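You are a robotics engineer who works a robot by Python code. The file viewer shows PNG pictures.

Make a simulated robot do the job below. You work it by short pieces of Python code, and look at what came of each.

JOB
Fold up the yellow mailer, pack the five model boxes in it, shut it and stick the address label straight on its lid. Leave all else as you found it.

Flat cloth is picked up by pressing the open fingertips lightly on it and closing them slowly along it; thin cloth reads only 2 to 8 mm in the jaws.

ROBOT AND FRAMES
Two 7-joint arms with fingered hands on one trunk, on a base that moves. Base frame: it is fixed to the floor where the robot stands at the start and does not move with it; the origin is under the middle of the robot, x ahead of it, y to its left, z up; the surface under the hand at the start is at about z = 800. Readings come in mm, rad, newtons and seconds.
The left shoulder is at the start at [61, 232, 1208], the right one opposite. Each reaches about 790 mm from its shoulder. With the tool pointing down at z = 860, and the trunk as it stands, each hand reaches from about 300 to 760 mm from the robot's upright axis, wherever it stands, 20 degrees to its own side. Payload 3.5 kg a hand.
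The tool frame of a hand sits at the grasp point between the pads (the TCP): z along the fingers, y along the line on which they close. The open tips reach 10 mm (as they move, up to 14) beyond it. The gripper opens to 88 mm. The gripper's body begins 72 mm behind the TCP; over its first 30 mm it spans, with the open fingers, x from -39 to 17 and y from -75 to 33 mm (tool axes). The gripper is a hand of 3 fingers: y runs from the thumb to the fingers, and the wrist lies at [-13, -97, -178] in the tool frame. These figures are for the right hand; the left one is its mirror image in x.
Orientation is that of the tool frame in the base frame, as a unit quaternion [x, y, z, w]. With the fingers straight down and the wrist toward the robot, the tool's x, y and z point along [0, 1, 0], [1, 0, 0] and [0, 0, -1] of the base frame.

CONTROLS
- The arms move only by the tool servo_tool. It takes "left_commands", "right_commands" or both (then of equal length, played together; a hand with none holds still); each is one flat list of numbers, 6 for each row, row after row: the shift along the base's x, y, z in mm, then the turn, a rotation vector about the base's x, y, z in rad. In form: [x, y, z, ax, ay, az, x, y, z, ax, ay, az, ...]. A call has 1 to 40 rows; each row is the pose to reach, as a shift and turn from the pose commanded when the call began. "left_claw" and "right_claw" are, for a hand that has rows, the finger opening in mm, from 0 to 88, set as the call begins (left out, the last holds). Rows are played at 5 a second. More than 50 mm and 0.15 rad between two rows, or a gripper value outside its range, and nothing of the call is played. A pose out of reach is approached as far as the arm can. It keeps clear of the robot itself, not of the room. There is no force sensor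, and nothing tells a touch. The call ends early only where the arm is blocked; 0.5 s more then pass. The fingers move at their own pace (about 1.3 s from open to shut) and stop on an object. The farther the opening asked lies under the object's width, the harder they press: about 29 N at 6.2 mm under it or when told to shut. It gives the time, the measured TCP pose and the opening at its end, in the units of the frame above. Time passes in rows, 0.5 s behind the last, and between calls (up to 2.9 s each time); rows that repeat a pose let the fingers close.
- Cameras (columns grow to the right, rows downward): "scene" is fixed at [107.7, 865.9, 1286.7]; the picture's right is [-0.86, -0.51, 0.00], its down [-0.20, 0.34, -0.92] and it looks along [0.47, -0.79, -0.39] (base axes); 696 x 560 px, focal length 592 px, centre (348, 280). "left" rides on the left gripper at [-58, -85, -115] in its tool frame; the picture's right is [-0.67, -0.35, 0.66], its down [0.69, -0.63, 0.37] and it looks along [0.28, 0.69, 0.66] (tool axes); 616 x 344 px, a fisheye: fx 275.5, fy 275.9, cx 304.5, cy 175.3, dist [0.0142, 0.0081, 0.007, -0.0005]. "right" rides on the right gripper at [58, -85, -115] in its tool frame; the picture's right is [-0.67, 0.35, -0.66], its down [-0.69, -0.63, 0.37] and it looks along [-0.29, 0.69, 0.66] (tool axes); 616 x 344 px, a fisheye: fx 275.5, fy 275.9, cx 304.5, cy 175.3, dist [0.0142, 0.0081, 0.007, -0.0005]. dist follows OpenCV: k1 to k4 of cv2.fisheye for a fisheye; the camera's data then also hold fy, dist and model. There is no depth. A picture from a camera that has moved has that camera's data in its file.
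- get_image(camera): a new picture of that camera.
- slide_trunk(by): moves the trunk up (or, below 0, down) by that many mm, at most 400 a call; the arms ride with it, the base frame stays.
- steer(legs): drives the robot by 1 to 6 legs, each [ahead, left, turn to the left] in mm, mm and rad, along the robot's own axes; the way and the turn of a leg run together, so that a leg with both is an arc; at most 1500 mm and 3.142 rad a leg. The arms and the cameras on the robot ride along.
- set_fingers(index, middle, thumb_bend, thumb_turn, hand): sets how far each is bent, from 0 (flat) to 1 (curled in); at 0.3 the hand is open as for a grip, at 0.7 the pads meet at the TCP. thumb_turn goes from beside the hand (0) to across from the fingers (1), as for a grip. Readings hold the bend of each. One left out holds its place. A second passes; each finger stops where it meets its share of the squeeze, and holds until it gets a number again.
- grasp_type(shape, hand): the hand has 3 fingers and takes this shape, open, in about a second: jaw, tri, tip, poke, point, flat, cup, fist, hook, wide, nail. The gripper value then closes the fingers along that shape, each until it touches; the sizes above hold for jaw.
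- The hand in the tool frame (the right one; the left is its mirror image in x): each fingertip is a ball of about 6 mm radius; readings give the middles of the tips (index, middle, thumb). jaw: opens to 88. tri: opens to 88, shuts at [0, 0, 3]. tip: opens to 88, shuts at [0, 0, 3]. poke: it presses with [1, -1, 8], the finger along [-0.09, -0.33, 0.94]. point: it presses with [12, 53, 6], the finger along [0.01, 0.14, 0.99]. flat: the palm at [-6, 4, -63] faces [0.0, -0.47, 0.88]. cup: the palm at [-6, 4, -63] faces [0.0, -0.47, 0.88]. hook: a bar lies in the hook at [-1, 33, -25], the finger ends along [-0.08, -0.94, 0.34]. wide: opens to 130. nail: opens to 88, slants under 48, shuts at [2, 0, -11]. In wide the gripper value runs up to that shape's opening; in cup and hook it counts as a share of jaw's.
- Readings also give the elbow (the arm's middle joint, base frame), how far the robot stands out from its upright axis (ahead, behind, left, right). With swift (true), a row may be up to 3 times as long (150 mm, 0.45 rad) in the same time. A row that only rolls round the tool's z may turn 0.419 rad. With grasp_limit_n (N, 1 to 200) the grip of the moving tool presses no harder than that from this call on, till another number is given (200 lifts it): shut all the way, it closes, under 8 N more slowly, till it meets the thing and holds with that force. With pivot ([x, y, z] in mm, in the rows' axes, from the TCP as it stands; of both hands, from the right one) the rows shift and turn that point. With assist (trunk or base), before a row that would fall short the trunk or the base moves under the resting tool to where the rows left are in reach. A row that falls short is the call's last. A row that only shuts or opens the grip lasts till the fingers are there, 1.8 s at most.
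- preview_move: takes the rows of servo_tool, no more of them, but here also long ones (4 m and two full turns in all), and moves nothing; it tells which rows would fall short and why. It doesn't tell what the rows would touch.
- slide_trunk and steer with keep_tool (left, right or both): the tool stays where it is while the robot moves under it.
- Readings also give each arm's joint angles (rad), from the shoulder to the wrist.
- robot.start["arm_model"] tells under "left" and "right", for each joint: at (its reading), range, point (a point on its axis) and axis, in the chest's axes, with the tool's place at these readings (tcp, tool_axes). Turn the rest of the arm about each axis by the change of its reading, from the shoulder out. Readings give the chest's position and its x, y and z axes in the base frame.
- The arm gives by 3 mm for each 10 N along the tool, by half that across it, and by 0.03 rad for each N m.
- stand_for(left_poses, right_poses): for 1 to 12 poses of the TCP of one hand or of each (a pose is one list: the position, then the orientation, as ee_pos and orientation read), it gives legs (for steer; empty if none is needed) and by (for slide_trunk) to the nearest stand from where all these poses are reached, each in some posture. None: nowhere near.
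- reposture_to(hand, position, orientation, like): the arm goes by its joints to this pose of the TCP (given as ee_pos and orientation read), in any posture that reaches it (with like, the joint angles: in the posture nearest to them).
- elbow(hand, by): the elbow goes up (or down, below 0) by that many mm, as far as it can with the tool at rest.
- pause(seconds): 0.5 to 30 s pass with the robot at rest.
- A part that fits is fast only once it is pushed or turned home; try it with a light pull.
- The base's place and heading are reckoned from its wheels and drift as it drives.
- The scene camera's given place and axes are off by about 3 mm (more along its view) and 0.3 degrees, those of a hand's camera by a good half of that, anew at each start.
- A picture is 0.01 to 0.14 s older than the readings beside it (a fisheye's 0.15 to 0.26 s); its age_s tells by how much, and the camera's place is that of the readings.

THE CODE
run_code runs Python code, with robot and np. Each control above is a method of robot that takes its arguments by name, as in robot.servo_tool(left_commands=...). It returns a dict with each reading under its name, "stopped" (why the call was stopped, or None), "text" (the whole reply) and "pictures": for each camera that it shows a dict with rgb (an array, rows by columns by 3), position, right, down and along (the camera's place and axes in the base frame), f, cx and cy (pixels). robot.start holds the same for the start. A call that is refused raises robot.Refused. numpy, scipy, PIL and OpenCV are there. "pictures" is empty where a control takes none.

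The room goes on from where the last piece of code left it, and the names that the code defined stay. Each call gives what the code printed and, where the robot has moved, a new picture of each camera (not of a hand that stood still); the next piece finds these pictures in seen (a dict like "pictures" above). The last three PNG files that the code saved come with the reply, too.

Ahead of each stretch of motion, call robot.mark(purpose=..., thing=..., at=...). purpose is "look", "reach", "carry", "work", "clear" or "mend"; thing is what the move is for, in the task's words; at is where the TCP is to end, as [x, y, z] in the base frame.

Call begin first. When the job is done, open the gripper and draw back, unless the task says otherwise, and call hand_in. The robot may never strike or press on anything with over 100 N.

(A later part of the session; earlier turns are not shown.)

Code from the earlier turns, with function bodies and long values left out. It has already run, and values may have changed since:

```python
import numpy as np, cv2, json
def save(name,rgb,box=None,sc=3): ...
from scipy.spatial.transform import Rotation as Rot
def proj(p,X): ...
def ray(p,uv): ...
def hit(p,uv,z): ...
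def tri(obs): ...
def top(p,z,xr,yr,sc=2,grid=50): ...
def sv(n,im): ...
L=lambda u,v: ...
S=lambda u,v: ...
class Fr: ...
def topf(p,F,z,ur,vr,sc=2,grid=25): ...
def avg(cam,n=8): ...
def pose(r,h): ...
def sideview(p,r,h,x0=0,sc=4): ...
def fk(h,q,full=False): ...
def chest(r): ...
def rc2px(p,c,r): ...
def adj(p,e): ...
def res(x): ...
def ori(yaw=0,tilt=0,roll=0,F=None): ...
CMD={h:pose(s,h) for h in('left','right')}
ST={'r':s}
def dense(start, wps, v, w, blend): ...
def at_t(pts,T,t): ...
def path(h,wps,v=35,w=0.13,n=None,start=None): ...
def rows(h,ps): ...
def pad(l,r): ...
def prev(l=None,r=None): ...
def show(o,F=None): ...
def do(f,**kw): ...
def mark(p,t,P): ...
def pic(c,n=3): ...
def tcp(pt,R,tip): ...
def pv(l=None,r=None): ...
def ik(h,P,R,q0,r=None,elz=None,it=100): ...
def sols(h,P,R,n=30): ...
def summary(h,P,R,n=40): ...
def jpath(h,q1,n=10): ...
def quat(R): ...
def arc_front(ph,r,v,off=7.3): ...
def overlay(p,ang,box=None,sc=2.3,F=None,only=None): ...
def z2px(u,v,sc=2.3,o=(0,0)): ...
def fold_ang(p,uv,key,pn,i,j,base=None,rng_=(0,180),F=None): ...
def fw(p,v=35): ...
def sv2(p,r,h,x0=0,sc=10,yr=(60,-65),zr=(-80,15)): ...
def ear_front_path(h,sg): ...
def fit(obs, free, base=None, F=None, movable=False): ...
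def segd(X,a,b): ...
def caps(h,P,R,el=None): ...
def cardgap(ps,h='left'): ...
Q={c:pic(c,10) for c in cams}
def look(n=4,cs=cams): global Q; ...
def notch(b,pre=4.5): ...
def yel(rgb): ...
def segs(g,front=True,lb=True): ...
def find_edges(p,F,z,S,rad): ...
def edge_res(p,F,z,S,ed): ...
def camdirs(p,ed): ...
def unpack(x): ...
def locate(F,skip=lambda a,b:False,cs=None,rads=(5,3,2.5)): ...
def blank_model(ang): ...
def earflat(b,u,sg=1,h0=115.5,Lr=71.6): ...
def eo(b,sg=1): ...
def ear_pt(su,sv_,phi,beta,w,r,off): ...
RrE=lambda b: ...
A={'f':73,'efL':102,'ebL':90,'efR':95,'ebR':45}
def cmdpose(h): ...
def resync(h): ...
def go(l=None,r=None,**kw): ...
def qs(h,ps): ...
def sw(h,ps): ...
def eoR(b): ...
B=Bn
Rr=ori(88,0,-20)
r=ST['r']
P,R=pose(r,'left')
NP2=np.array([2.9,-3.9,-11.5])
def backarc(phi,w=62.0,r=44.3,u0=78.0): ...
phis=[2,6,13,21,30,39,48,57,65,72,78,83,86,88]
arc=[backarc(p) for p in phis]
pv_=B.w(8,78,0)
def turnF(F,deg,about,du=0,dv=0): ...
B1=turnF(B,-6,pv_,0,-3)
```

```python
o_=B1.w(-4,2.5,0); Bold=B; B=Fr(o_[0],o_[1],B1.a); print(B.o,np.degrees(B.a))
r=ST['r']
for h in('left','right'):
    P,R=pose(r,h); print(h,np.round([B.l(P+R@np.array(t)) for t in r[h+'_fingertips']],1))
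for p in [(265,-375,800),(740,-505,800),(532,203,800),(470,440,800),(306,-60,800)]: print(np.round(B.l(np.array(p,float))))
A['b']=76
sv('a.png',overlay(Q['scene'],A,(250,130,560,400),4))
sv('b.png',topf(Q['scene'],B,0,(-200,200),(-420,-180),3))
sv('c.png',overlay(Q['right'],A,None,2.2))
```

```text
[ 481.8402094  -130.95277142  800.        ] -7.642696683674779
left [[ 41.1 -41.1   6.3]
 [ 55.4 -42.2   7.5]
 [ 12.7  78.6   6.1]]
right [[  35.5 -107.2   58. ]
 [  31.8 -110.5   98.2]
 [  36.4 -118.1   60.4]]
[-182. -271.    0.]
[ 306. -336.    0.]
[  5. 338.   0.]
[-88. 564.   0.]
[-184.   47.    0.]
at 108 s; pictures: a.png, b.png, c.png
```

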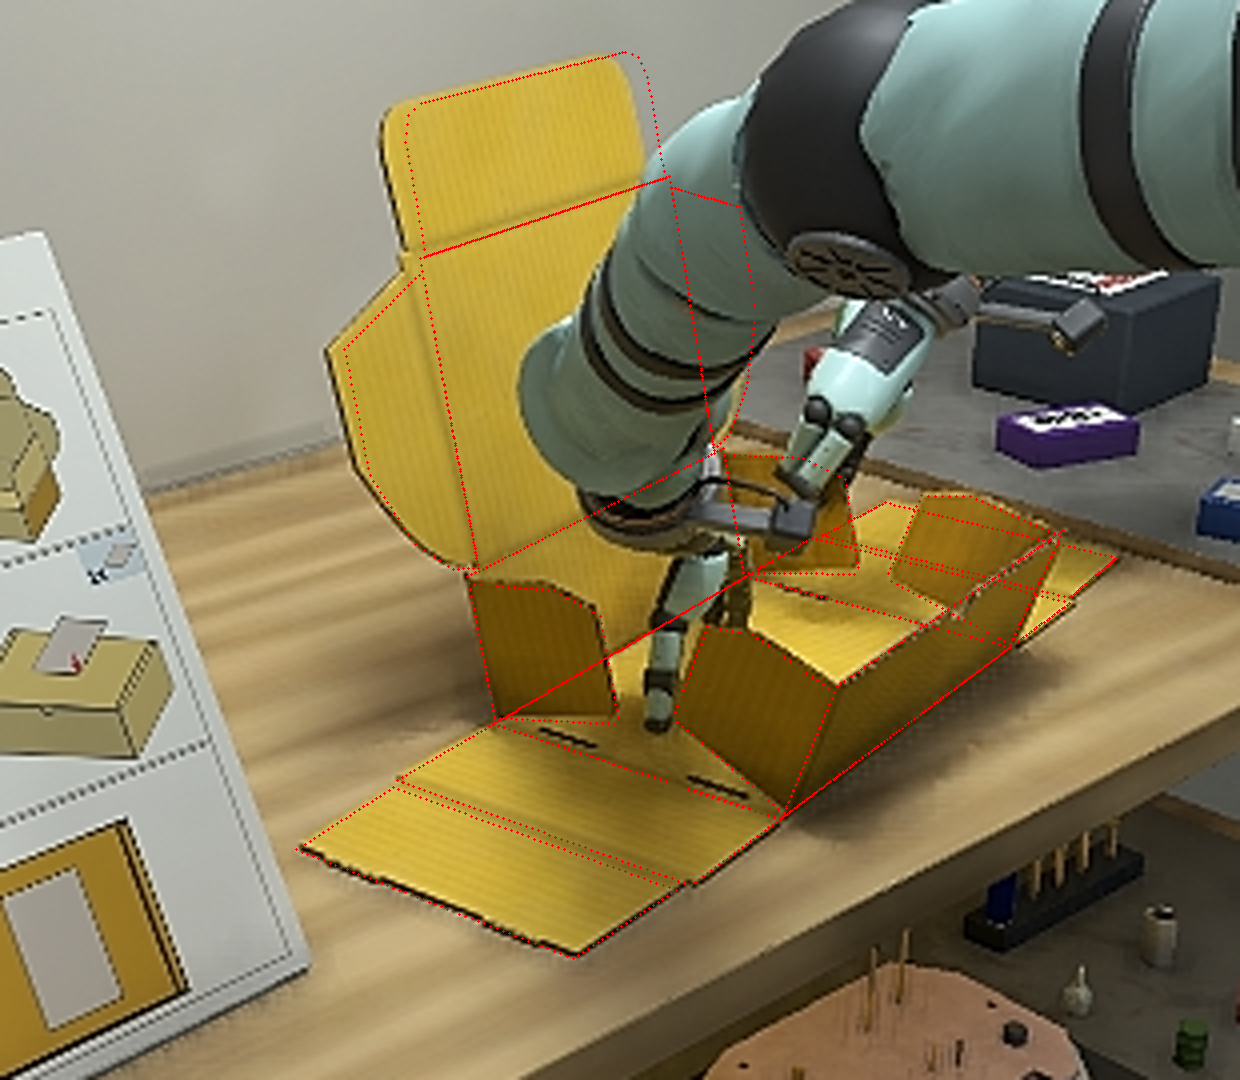

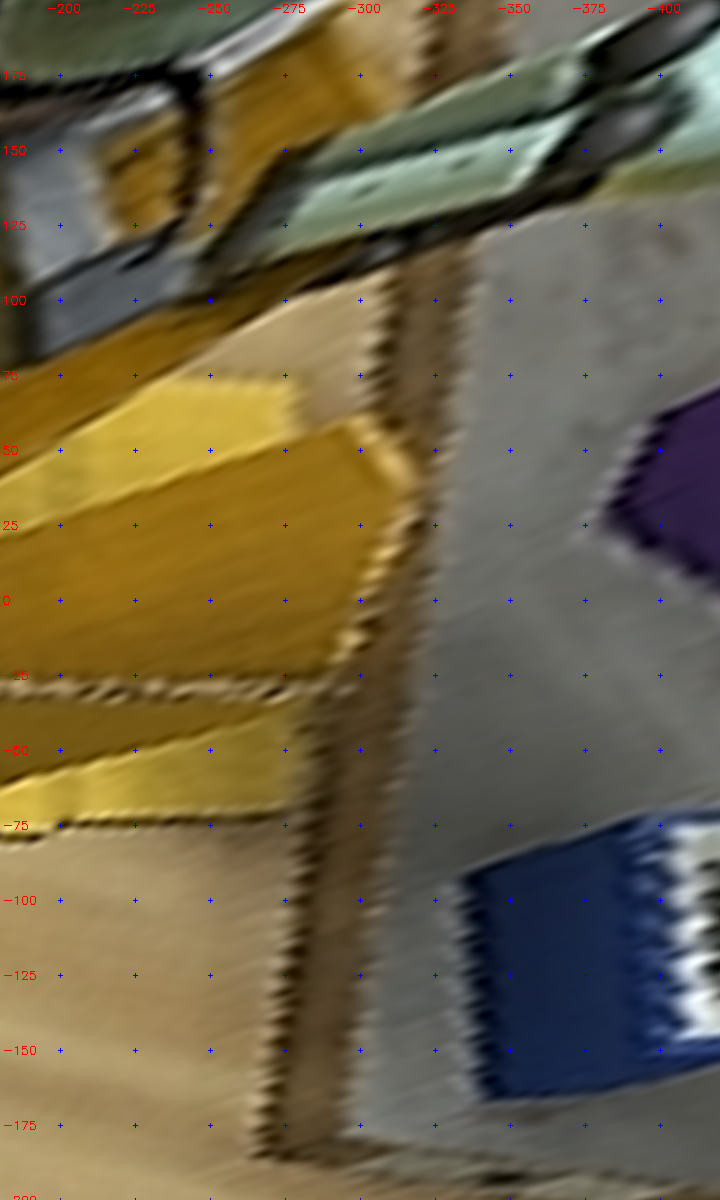

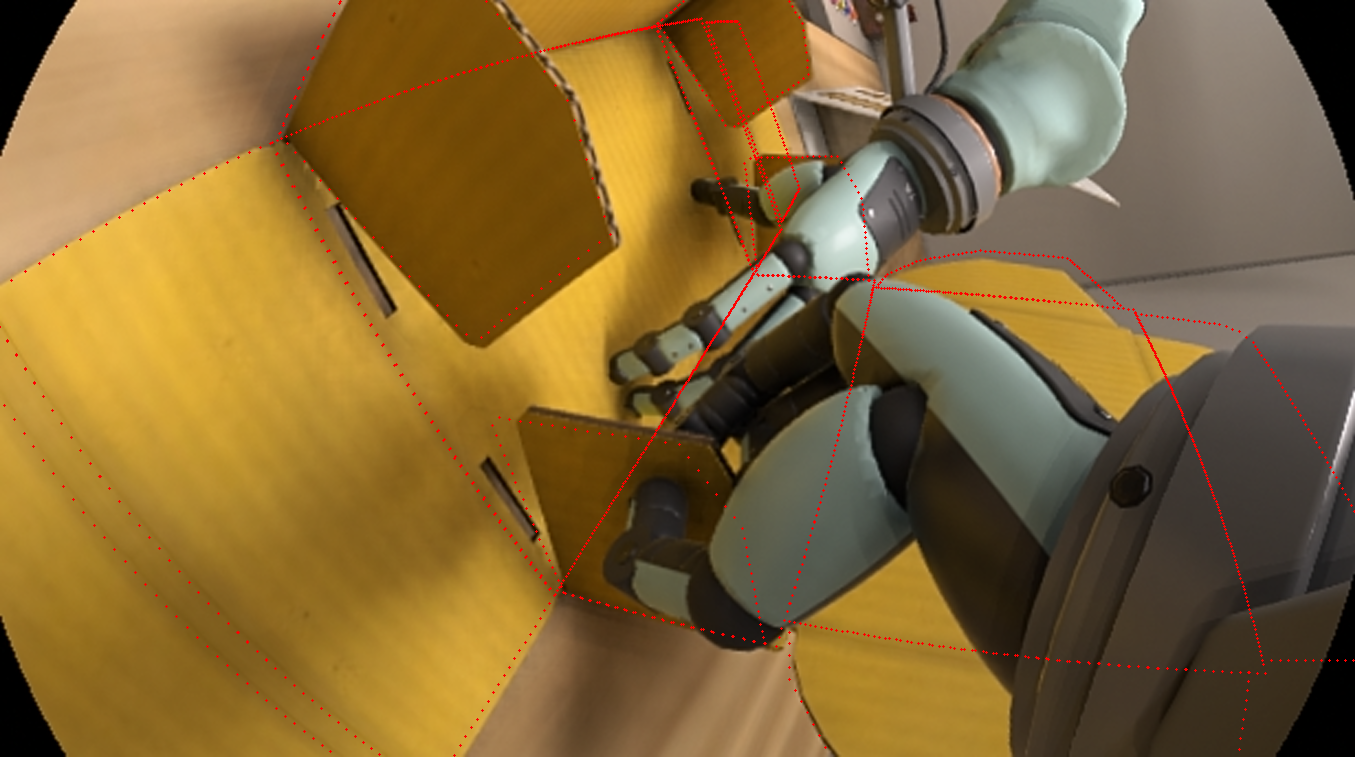

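```python
def rot_about(ps,o,ax,deg):
    Rm=Rot.from_rotvec(np.array(ax,float)*np.radians(deg)).as_matrix(); return (o+Rm@(ps[0]-o),Rm@ps[1])
P0,R0_=pose(ST['r'],'right'); Hh=B.w(77,0,1); vax=B.R[:,1]
print(B.R)
Rc=CMD['right'][1]
rr=[];ll=[]
for a,dz,dv in [(1,7,0),(4,4,0),(8,2.5,0),(12,2.2,1),(15,2.2,4),(16.5,2.2,9),(16.5,2.2,14),(16.5,2.2,17.5),(16.5,2.2,19)]:
    P,R=rot_about((P0,R0_),Hh,-vax,a); rr.append((P+[0,0,-dz]+vax*dv,R)); ll.append((CMD['left'][0]+vax*dv,CMD['left'][1]))
print([np.round(B.l(P+R@NP2),1) for P,R in rr]); print(pv(ll,rr))
```

```text
[[ 0.99111671  0.13299501  0.        ]
 [-0.13299501  0.99111671 -0.        ]
 [-0.          0.          1.        ]]
[array([  35.6, -113.5,   50.9]), array([  32.7, -113.5,   51.7]), array([  28.9, -113.5,   49.9]), array([  25.5, -112.5,   46.8]), array([  23. , -109.5,   44. ]), array([  21.9, -104.5,   42.6]), array([ 21.9, -99.5,  42.6]), array([ 21.9, -96. ,  42.6]), array([ 21.9, -94.5,  42.6])]
every row is in reach
at 108 s; pictures: scene
```

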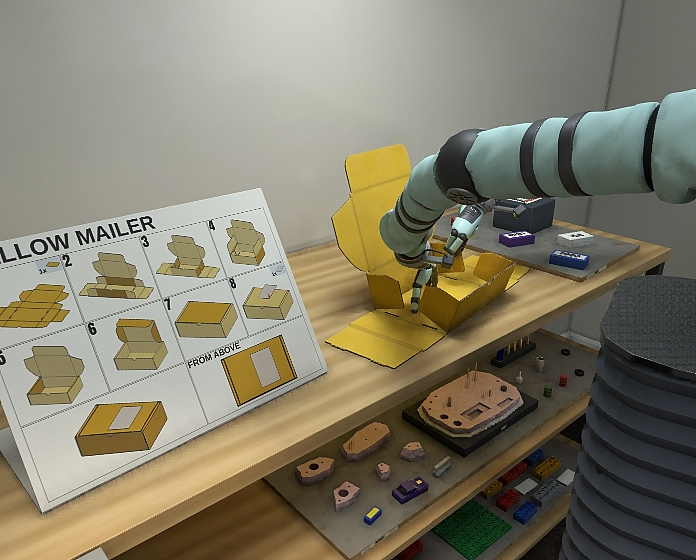

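```python
rr=[];ll=[]
for a,dz,dv in [(1,7,0),(4,4,0),(8,2.5,0),(12,2.2,1),(15,2.2,4),(16.5,2.2,9),(16.5,2.2,14),(16.5,2.2,17.5),(16.5,2.2,19)]:
    P,R=rot_about((P0,R0_),Hh,-vax,a); rr.append((P+[0,0,-dz]+vax*dv*0.9,R)); ll.append((CMD['left'][0]+vax*dv,CMD['left'][1]))
mark('work','back wall of the mailer',rr[-1][0])
o=go(ll,rr)
look()
o_=B.w(0,19,0); B=Fr(o_[0],o_[1],B.a); A['b']=90; A['ebR']=93
sv('a.png',overlay(Q['right'],A,None,2.2)); sv('b.png',overlay(Q['left'],A,None,2.2)); sv('c.png',overlay(Q['scene'],A,(250,130,560,400),4))
```

```text
t 110.4 stopped None
left tcp(box) [32.7 32.6  1.5] err [ 1.5 -4.1  6.5] [0.4 0.  0.2] w 114.9 wide [0.21, 0.19, 0.0, 1.0]
   tips tool [[-5.1, 61.7, -6.7], [9.1, 66.2, -6.7], [-1.5, -63.2, -5.3]] box [[44.6, -28.1, 8.8], [59.5, -28.6, 8.9], [14.1, 93.0, 6.2]]
   q [1.581, 0.166, -2.009, 0.881, -0.565, 0.52, 1.916] elbow [351.5, 174.9, 1139.0]
right tcp(box) [ 29.8 -94.5  36.3] err [-1.  -2.5  1.2] [ 0.3  0.1 -0. ] w 0.0 nail [0.76, 1.0, 0.5, 1.0]
   tips tool [[3.4, 2.6, -9.4], [-7.2, -2.0, -49.0], [3.3, -9.1, -11.8]] box [[21.3, -92.4, 41.7], [6.2, -97.6, 79.8], [20.7, -104.2, 43.8]]
   q [0.565, 1.107, -0.817, 1.841, 1.344, -0.588, -0.888] elbow [177.0, -484.6, 1058.5]
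chest [1.9, -2.2, 1182.5] [-1.4, 4.1, 0.002]
at 110 s; pictures: scene, right, left, a.png, b.png, c.png
```

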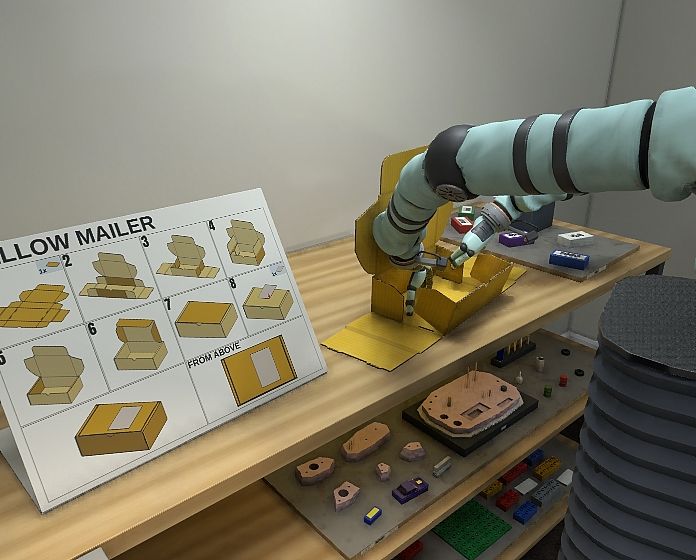

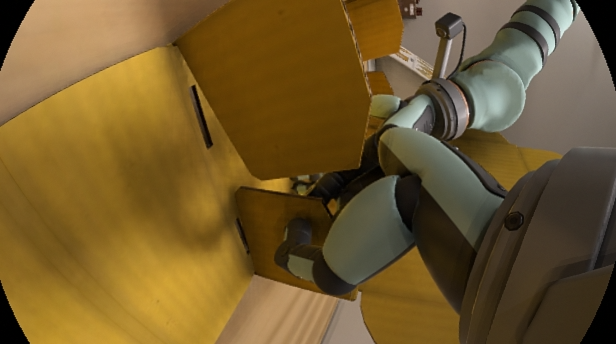

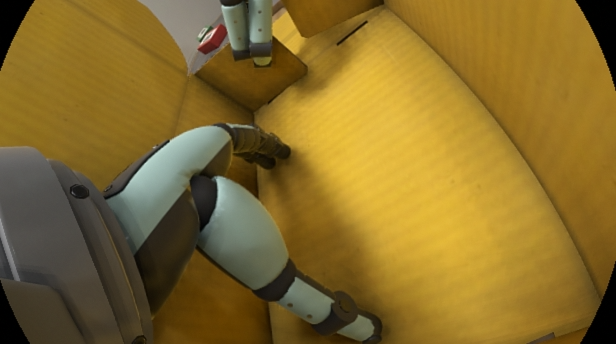

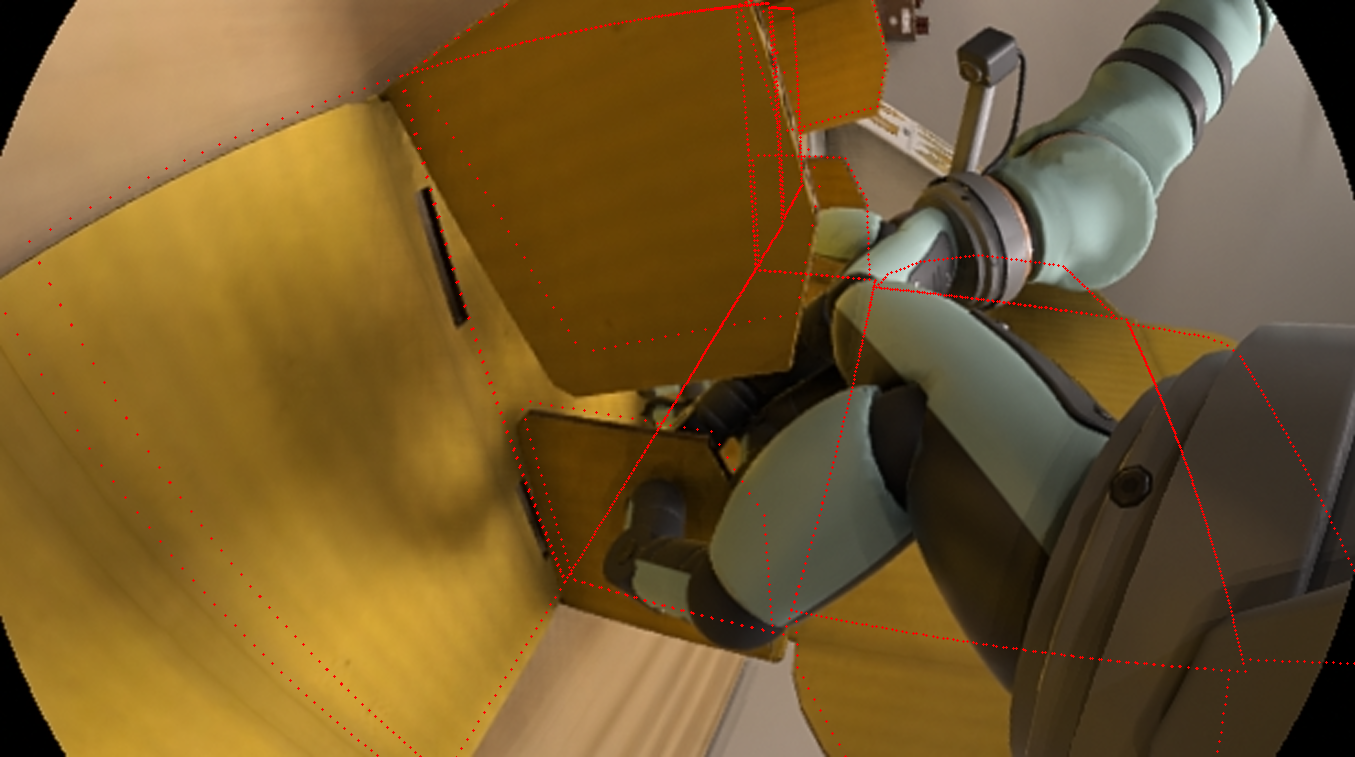

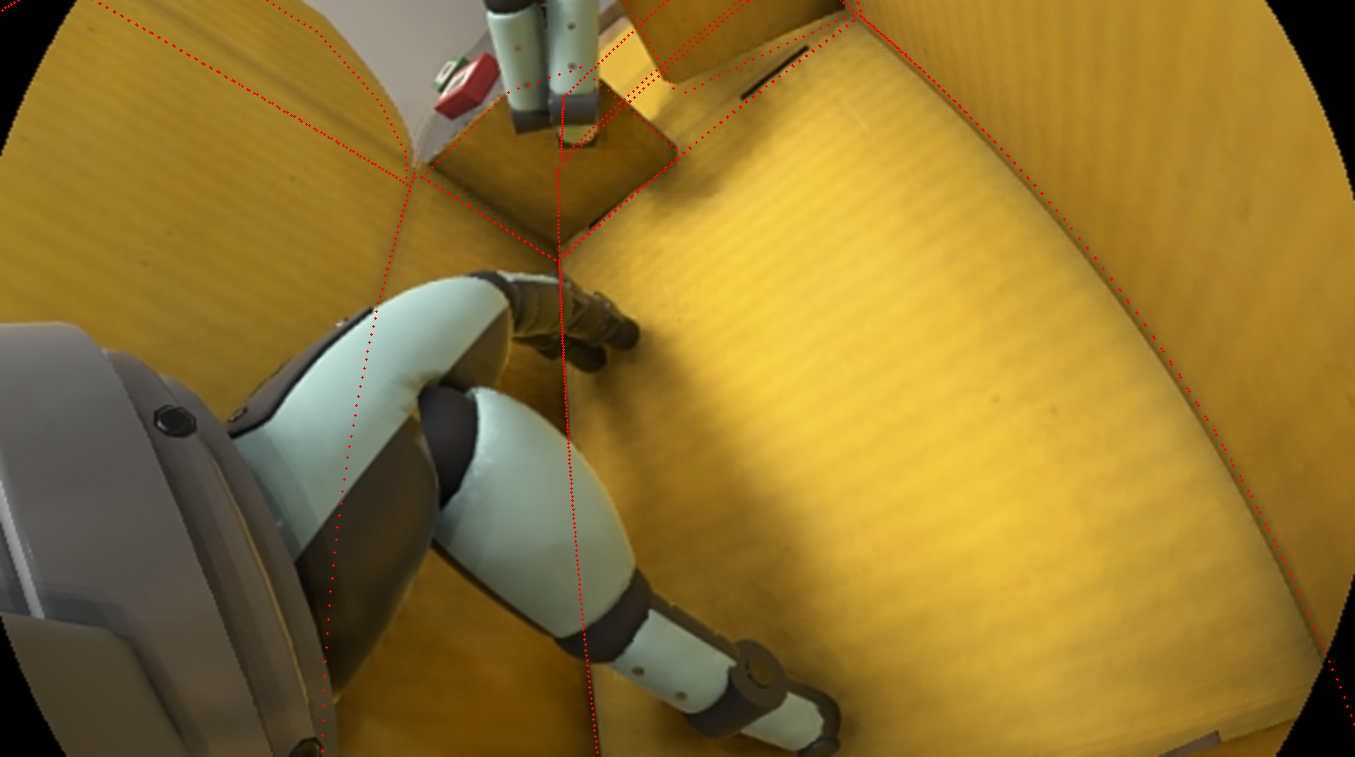

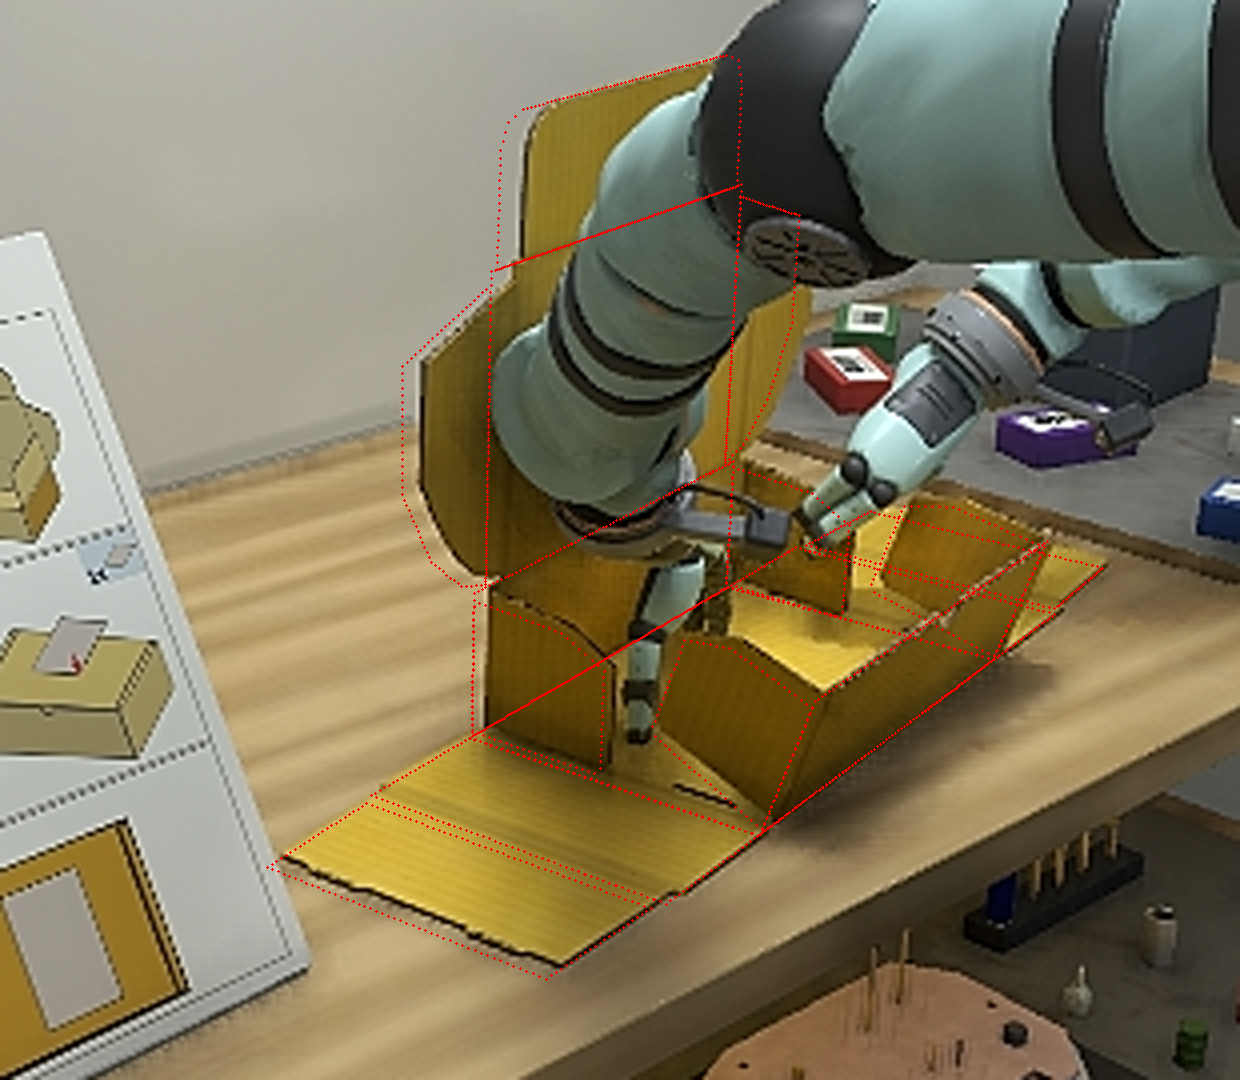

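```python
r=ST['r']
sv('a.png',sv2(Q['left'],r,'left',0,7,(85,-85),(-90,15)))
sv('b.png',topf(Q['left'],B,1.7,(-110,110),(-200,150),3))
sv('c.png',np.vstack([topf(Q['scene'],B,1.7,(-110,110),(-290,290),2),topf(Q['right'],B,1.7,(-110,110),(-290,290),2)]))
```

```text
at 110 s; pictures: a.png, b.png, c.png
```

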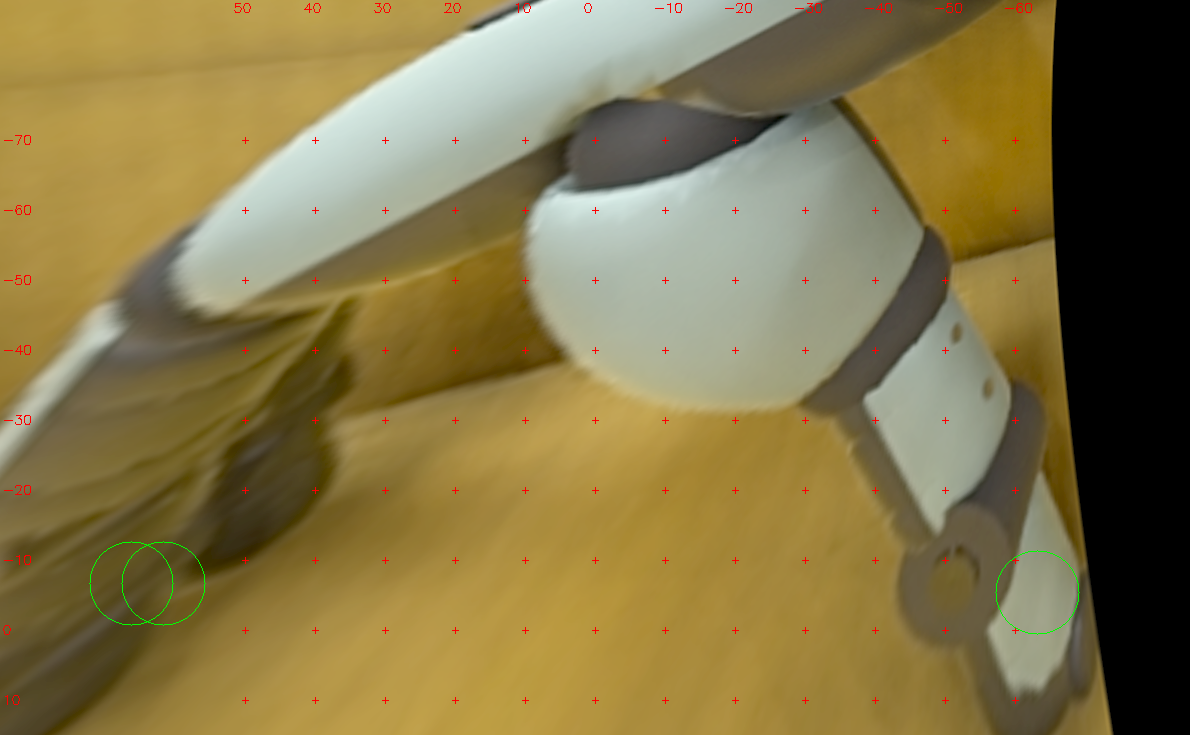

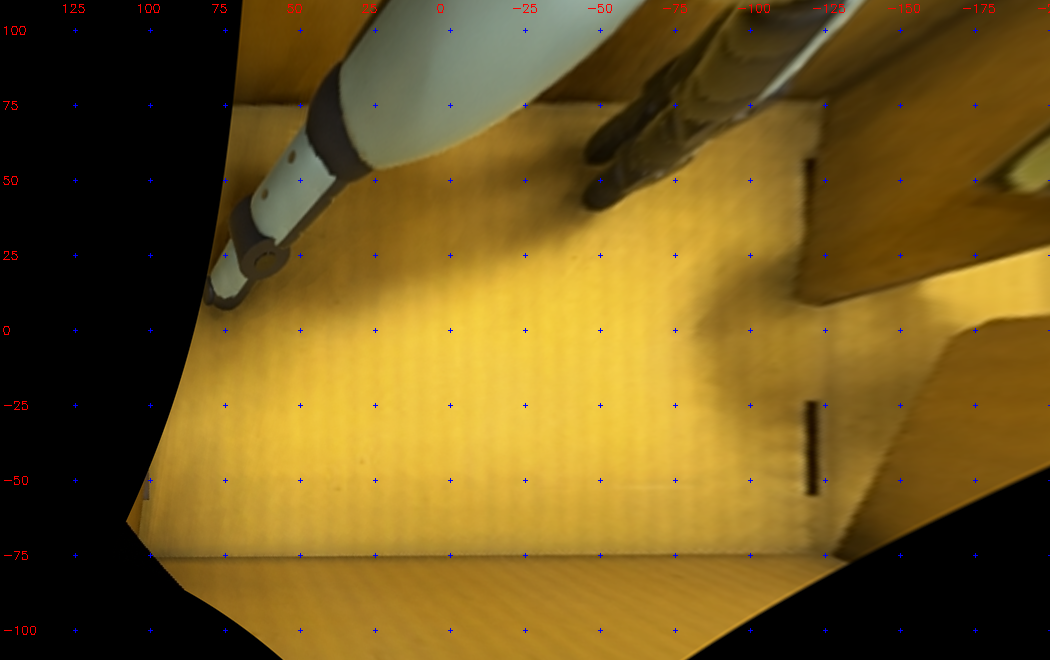

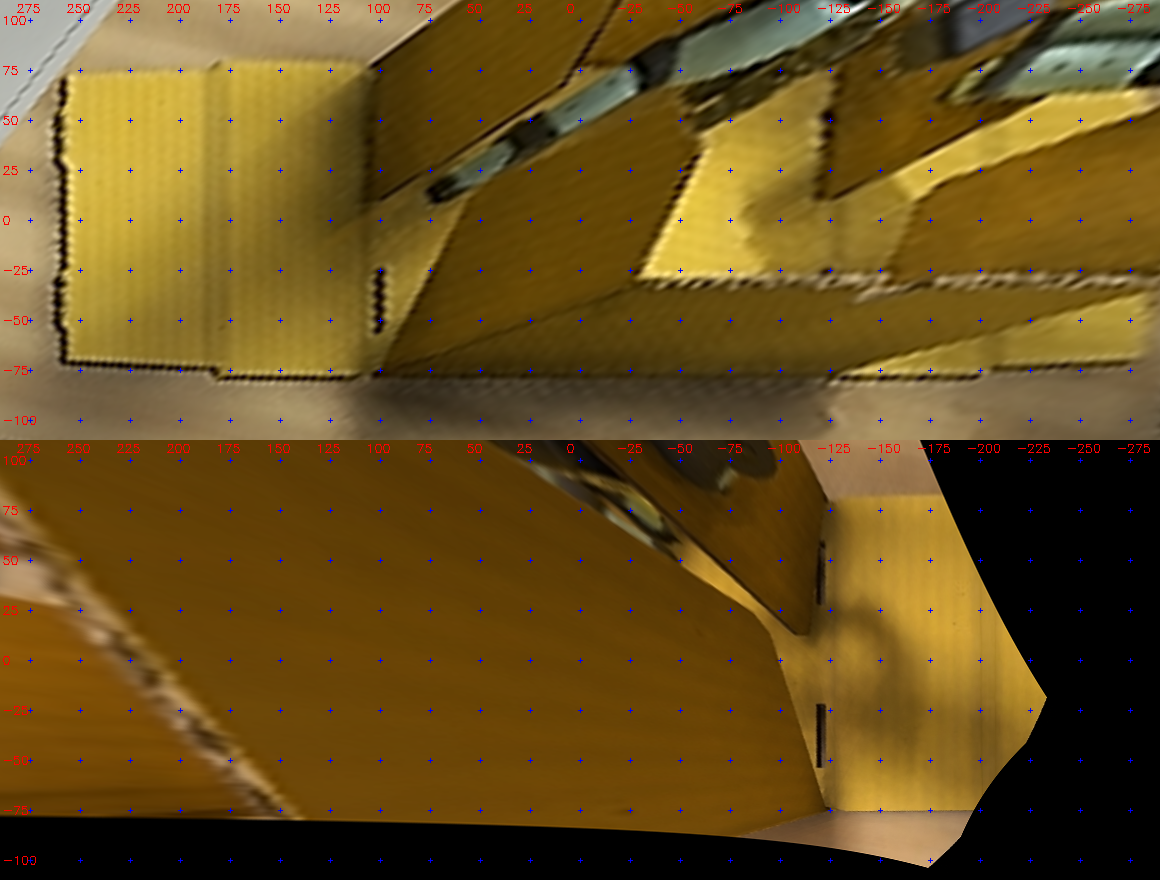

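```python
from scipy.spatial import cKDTree
from matplotlib.path import Path as _P
```

```text
Traceback (most recent call last):
  File "code75", line 3, in <module>
    from matplotlib.path import Path as _P
ModuleNotFoundError: No module named 'matplotlib'
at 110 s; pictures: none, as the robot has not moved
```

```python
from scipy.spatial import cKDTree
B=turnF(B,0.3,B.o,1.2,-9)
def cloud(ang,F=None,skip=()):
    F=F or B; P=[];N=[]
    for n,pts in blank_model(ang).items():
        if n in skip: continue
        e1=pts[1]-pts[0]; e1/=np.linalg.norm(e1); nn=np.cross(e1,pts[2]-pts[0]); nn/=np.linalg.norm(nn); e2=np.cross(nn,e1)
        q=np.stack([(pts-pts[0])@e1,(pts-pts[0])@e2],1).astype(np.float32)
        xs=np.arange(q[:,0].min(),q[:,0].max(),3); ys=np.arange(q[:,1].min(),q[:,1].max(),3)
        g=[pts[0]+x*e1+y*e2 for x in xs for y in ys if cv2.pointPolygonTest(q,(float(x),float(y)),False)>=0]
        for a,b in zip(pts,np.roll(pts,-1,0)): g+=list(a+np.linspace(0,1,max(int(np.linalg.norm(b-a)/1.5),2))[:,None]*(b-a))
        P+=g; N+=[n]*len(g)
    return cKDTree(F.w(np.array(P))),N
def digits(shape,claw):
    # rough centre lines (right hand), tool frame
    if shape=='wide':
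        k=(claw-116)/14; ft=np.array([64+5*k,-6.5-3*k]); tt=np.array([-63.5-5*k,-7-3*k]); pip=np.array([53+3*k,-34-3*k]); ip=np.array([-52-4*k,-22-2*k]); mc=np.array([-39-2*k,-44-2*k])
    elif shape=='jaw':
        ft=np.array([claw/2+6,3.]); tt=np.array([-claw/2-6,2.]); pip=np.array([np.interp(claw,[0,88],[30,47]),np.interp(claw,[0,88],[-24,-29])]); ip=np.array([np.interp(claw,[0,88],[-14,-44]),-16]); mc=np.array([np.interp(claw,[0,88],[-20,-35]),-41])
    else:
        ft=np.array([claw/2+6.5,-11.]); tt=np.array([-claw/2-6.5,-11.]); pip=np.array([np.interp(claw,[0,44],[33,52]),-28]); ip=np.array([np.interp(claw,[0,44],[-24,-46]),-20]); mc=np.array([np.interp(claw,[0,44],[-24,-38]),-44])
    d={'ix1':((5,*ft),(7,*pip),7),'ix2':((7,*pip),(10,27,-62),9),'th1':((0,*tt),(0,*ip),7),'th2':((0,*ip),(0,*mc),9),'th3':((0,*mc),(2,-20,-68),14)}
    if shape!='nail': d.update({'md1':((-8.5,*ft),(-10,*pip),7),'md2':((-10,*pip),(-12,27,-62),9)})
    else: d.update({'md1':((-8,-3,-39),(-10,25,-26),8),'md2':((-10,25,-26),(-12,27,-62),9)})
    return d
def handcaps(h,P,R,shape,claw,el=None):
    m=np.array([-1,1,1]) if h=='left' else np.ones(3); c=caps(h,P,R,el); c.pop('thumb')
    for n,(a,b,rd) in digits(shape,claw).items(): c[n]=(P+R@(np.array(a)*m),P+R@(np.array(b)*m),rd)
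    return c
def clear(h,ps,shape,claw,cl,ign=()):
    T,N=cl; out=[]
    for i,(P,R) in enumerate(ps):
        best=(1e9,)
        for n,(a,b,rd) in handcaps(h,P,R,shape,claw[i] if np.ndim(claw) else claw).items():
            if n in ign: continue
            d,j=T.query(a+np.linspace(0,1,9)[:,None]*(b-a)); k=d.argmin()
            if d[k]-rd-0.8<best[0]: best=(round(d[k]-rd-0.8),n,N[j[k]])
        out.append(best)
    return out
def handgap(pl,sl,cl_,pr,sr,cr):
    out=[]
    for (P,R),(P2,R2) in zip(*pad(pl,pr)):
        best=(1e9,); t=np.linspace(0,1,7)[:,None]
        for n,(a,b,rd) in handcaps('left',P,R,sl,cl_).items():
            for n2,(a2,b2,rd2) in handcaps('right',P2,R2,sr,cr).items():
                d=np.linalg.norm((a+t*(b-a))[:,None]-(a2+t*(b2-a2))[None],axis=2).min()-rd-rd2
                if d<best[0]: best=(round(d),n,n2)
        out.append(best)
    return out
vax=B.R[:,1]; o_=B.w(0,11,0); Bp=Fr(o_[0],o_[1],B.a)
A.update(b=91,ebR=93)
cl=cloud(A,Bp)
MW=np.array([8.5,68,-8.5])
Rh=ori(15,6,0,Bp); hold=tcp(Bp.w(38,116,74),Rh,MW); pre=(hold[0]+Bp.R@[-30,0,20],Rh)
print(np.round(Bp.l(hold[0]+Rh@[-1.2,-66.5,-9])),np.round(Bp.l(hold[0])))
L0=CMD['left']; R0c=CMD['right']
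ll=[(L0[0]+vax*d,L0[1]) for d in (3,8,12)]; rr=[(R0c[0]+vax*d*0.6,R0c[1]) for d in (3,8,12)]
wp=[(Bp.w(28,14,12),L0[1],14),(Bp.w(10,25,55),ori(-68,3,0,Bp),25),(Bp.w(-15,50,92),ori(-40,4,0,Bp)),(Bp.w(-45,80,96),ori(-5,6,0,Bp)),pre]
ll+=path('left',wp,v=30,w=0.14,start=ll[-1])
print(len(ll),clear('left',ll,'wide',120,cl)); print(handgap(ll,'wide',120,rr,'nail',0)); print(cardgap(ll),sw('left',ll)); print(pv(ll,rr))
print(clear('left',[hold],'wide',122,cloud({**A,'f':88},Bp),ign=('md1','ix1')))
```

```text
[-89.  72.  60.] [-24.  91.  58.]
17 [(-7, 'th1', 'base'), (-7, 'th1', 'base'), (-7, 'th1', 'base'), (4, 'th1', 'base'), (12, 'wrist', 'lid'), (12, 'th1', 'efL'), (6, 'th1', 'efL'), (5, 'th1', 'efL'), (8, 'th1', 'efL'), (17, 'th1', 'efL'), (21, 'th1', 'efL'), (20, 'th1', 'f'), (18, 'th1', 'f'), (20, 'th1', 'f'), (19, 'th1', 'f'), (16, 'th1', 'f'), (13, 'th1', 'f')]
[(42, 'ix2', 'ix2'), (43, 'ix2', 'ix2'), (44, 'ix2', 'ix2'), (34, 'ix2', 'ix2'), (29, 'ix2', 'md2'), (27, 'ix1', 'md2'), (35, 'ix1', 'md2'), (47, 'ix1', 'md2'), (60, 'ix1', 'palm2'), (72, 'ix1', 'palm2'), (85, 'ix1', 'palm2'), (98, 'ix1', 'palm2'), (113, 'ix1', 'palm2'), (127, 'ix1', 'palm2'), (140, 'ix1', 'palm2'), (149, 'ix2', 'palm2'), (145, 'cam', 'wrist')]
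(np.float64(142.7682533921326), 'fore', 2) [562. 561. 560. 557. 545. 521. 497. 475. 453. 434. 419. 406. 396. 389.
 387. 392. 399.]
every row is in reach
[(-7, 'th2', 'f')]
at 110 s; pictures: scene
```

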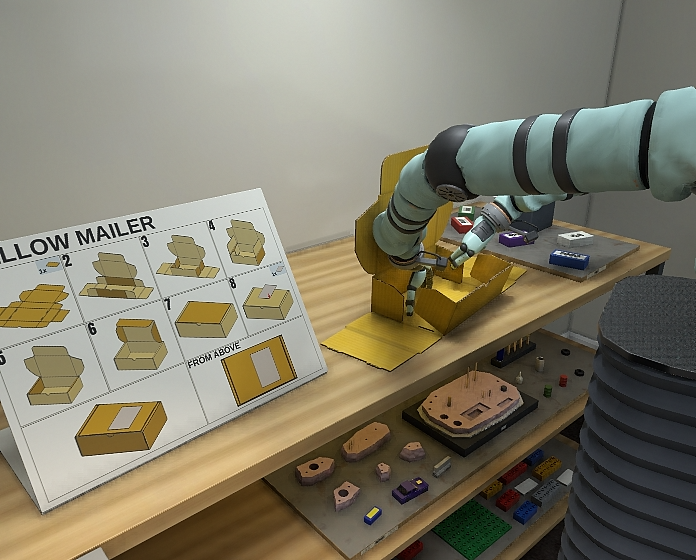

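```python
ll=[(L0[0]+vax*d,L0[1]) for d in (3,8,12)]; rr=[(R0c[0]+vax*d*0.6,R0c[1]) for d in (3,8,12)]
mark('work','mailer blank',ll[-1][0])
o=go(ll,rr,quiet=True)
MW=np.array([8.5,70,-9.5])
Rh=ori(13,4,0,Bp); hold=tcp(Bp.w(36,116,74),Rh,MW); pre=(hold[0]+Bp.R@[-28,0,17],Rh)
wp=[(Bp.w(29,14,12),L0[1],14),(Bp.w(16,14,60),ori(-74,2,0,Bp),28),(Bp.w(-8,36,98),ori(-48,3,0,Bp)),(Bp.w(-45,76,98),ori(-10,4,0,Bp)),pre]
l2=path('left',wp,v=30,w=0.145)
c_=clear('left',l2,'wide',128,cl); print(c_); t=pv(l2); print(t)
if min(x[0] for x in c_[1:])>4 and 'every row' in t:
    mark('reach','left back ear and front wall of the mailer',pre[0])
    o=go(l2,lc=128)
look(); B=Bp
sv('a.png',overlay(Q['left'],A,None,2.2)); sv('b.png',overlay(Q['scene'],A,(250,130,560,400),4))
```

```text
[(5, 'wrist', 'lid'), (8, 'wrist', 'lid'), (16, 'wrist', 'lid'), (15, 'th1', 'efL'), (13, 'th1', 'efL'), (20, 'th1', 'efL'), (25, 'md1', 'lid'), (27, 'md1', 'lid'), (27, 'th1', 'f'), (25, 'th1', 'f'), (27, 'th1', 'f'), (24, 'th1', 'f'), (22, 'th1', 'f'), (20, 'th1', 'f')]
every row is in reach
t 114.7 stopped None
left tcp(box) [-58.7 101.7  76.7] err [-1.2 -1.4  0.1] [ 0.1  0.1 -0.1] w 127.1 wide [0.14, 0.16, 0.0, 1.0]
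   tips tool [[-4.6, 69.3, -11.7], [8.5, 69.7, -10.5], [0.4, -70.4, -11.2]] box [[9.0, 112.5, 93.1], [6.5, 125.4, 91.9], [-128.0, 86.2, 83.1]]
   q [1.965, 0.295, -2.1, 1.881, 1.272, -1.34, 2.8] elbow [353.4, 177.4, 1266.8]
right tcp(box) [ 28.5 -96.   35.8] err [-0.6 -1.1  0.7] [0.3 0.2 0.1] w 0.0 nail [0.76, 1.0, 0.5, 1.0]
   tips tool [[3.4, 2.6, -9.4], [-7.2, -2.0, -49.0], [3.3, -9.1, -11.8]] box [[20.0, -93.9, 41.3], [5.0, -99.1, 79.3], [19.4, -105.7, 43.3]]
   q [0.581, 1.094, -0.838, 1.841, 1.316, -0.588, -0.859] elbow [179.5, -484.6, 1058.4]
chest [2.8, -2.8, 1185.3] [-1.4, 4.1, 0.002]
at 115 s; pictures: scene, right, left, a.png, b.png
```

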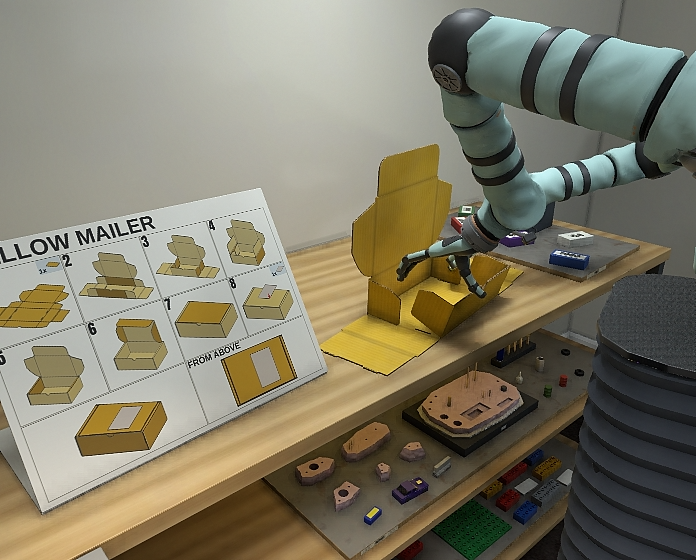

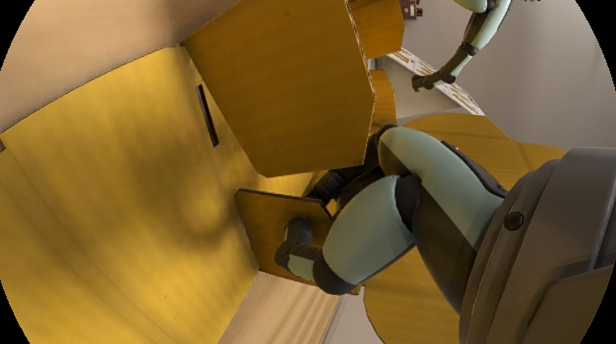

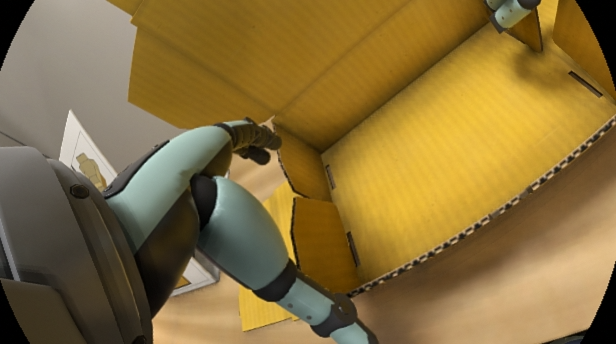

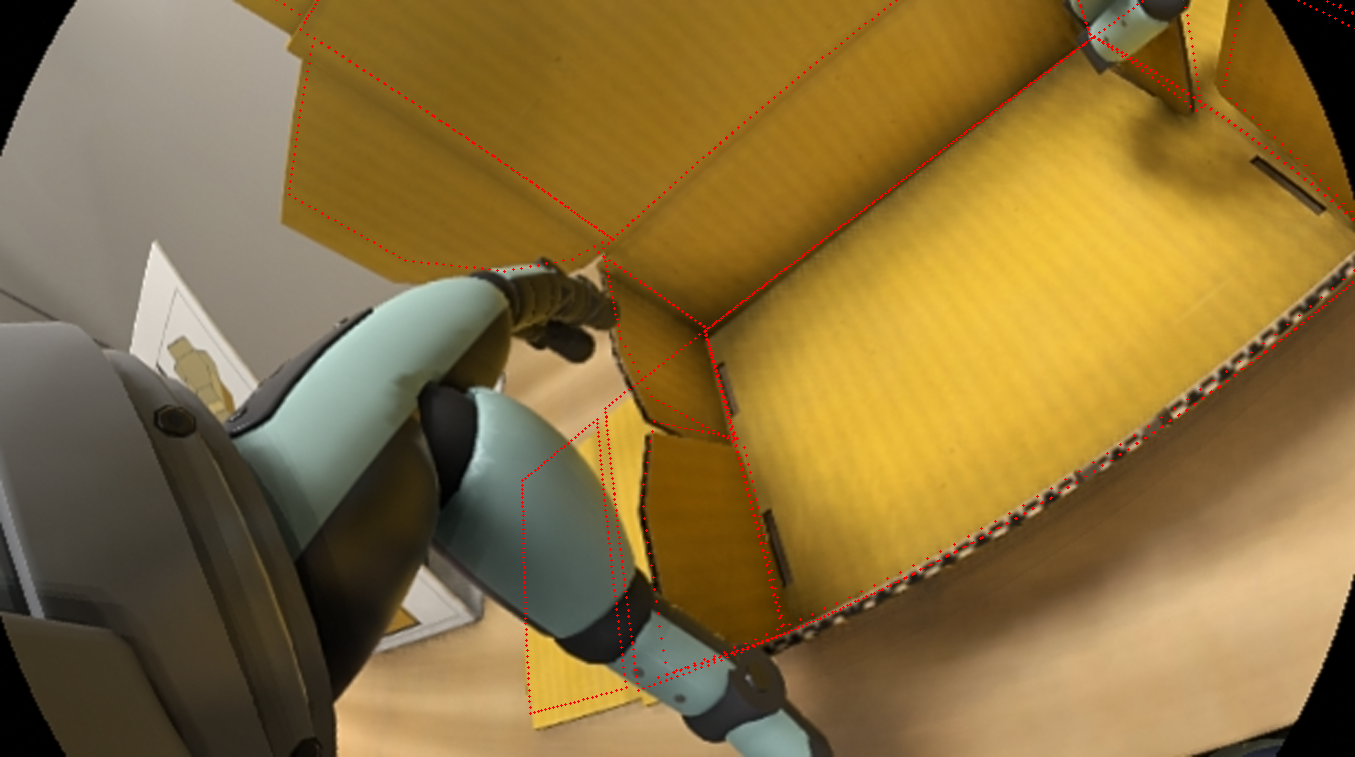

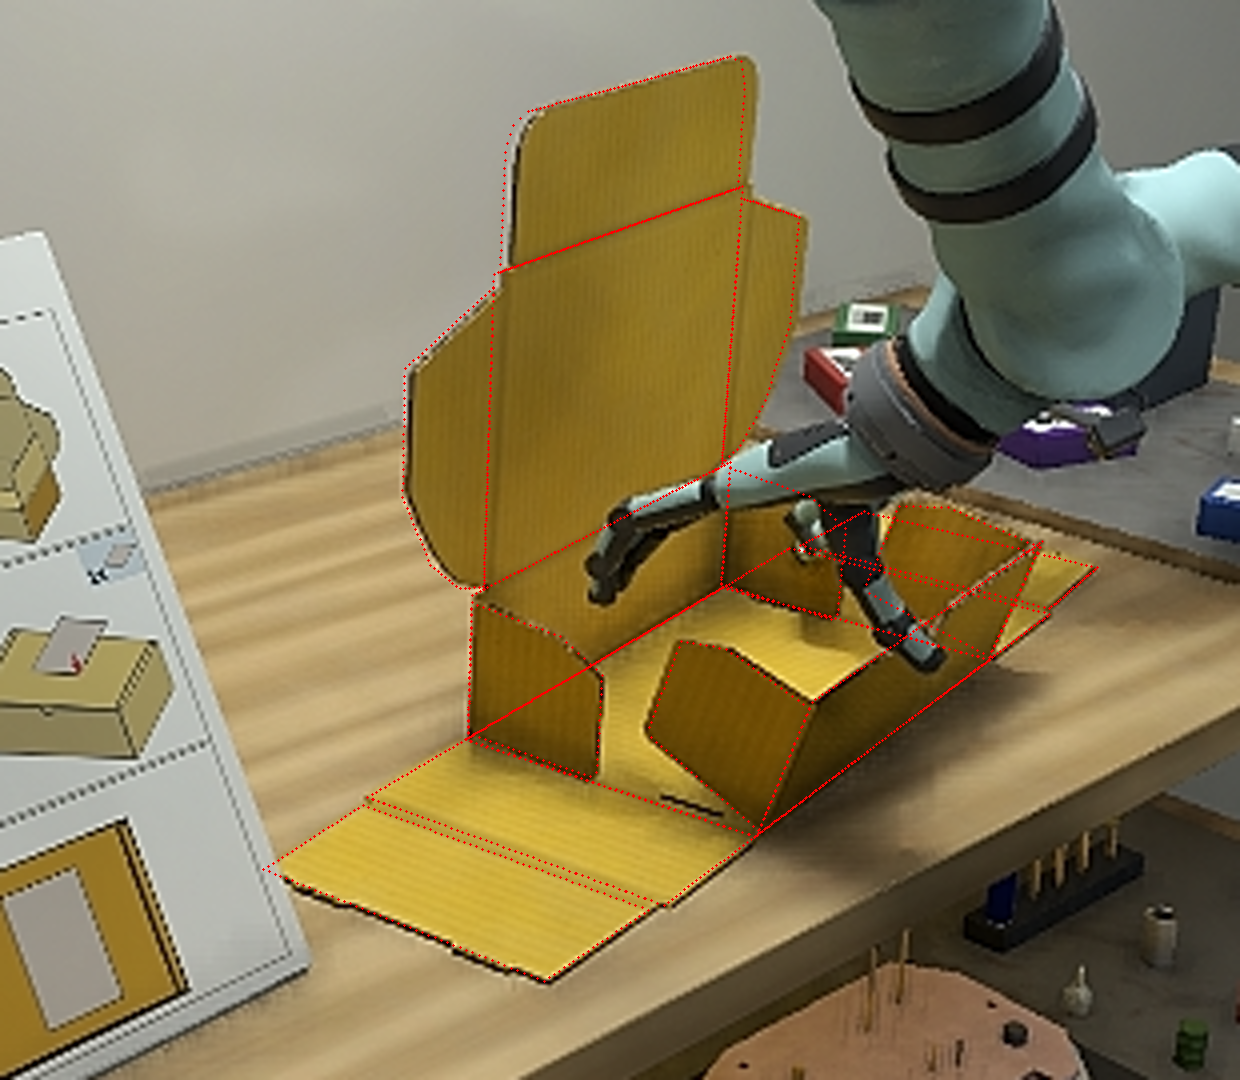

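```python
save('a.png',Q['left']['rgb'],(230,100,390,320),5)
sv('b.png',np.hstack([topf(Q['left'],B,68.2,(-120,100),(40,170),4,10),topf(Q['left'],B,1.7,(-120,100),(40,170),4,10)]))
sv('c.png',topf(Q['left'],B,1.7,(-120,100),(-200,170),3.4,25))
```

```text
at 115 s; pictures: a.png, b.png, c.png
```

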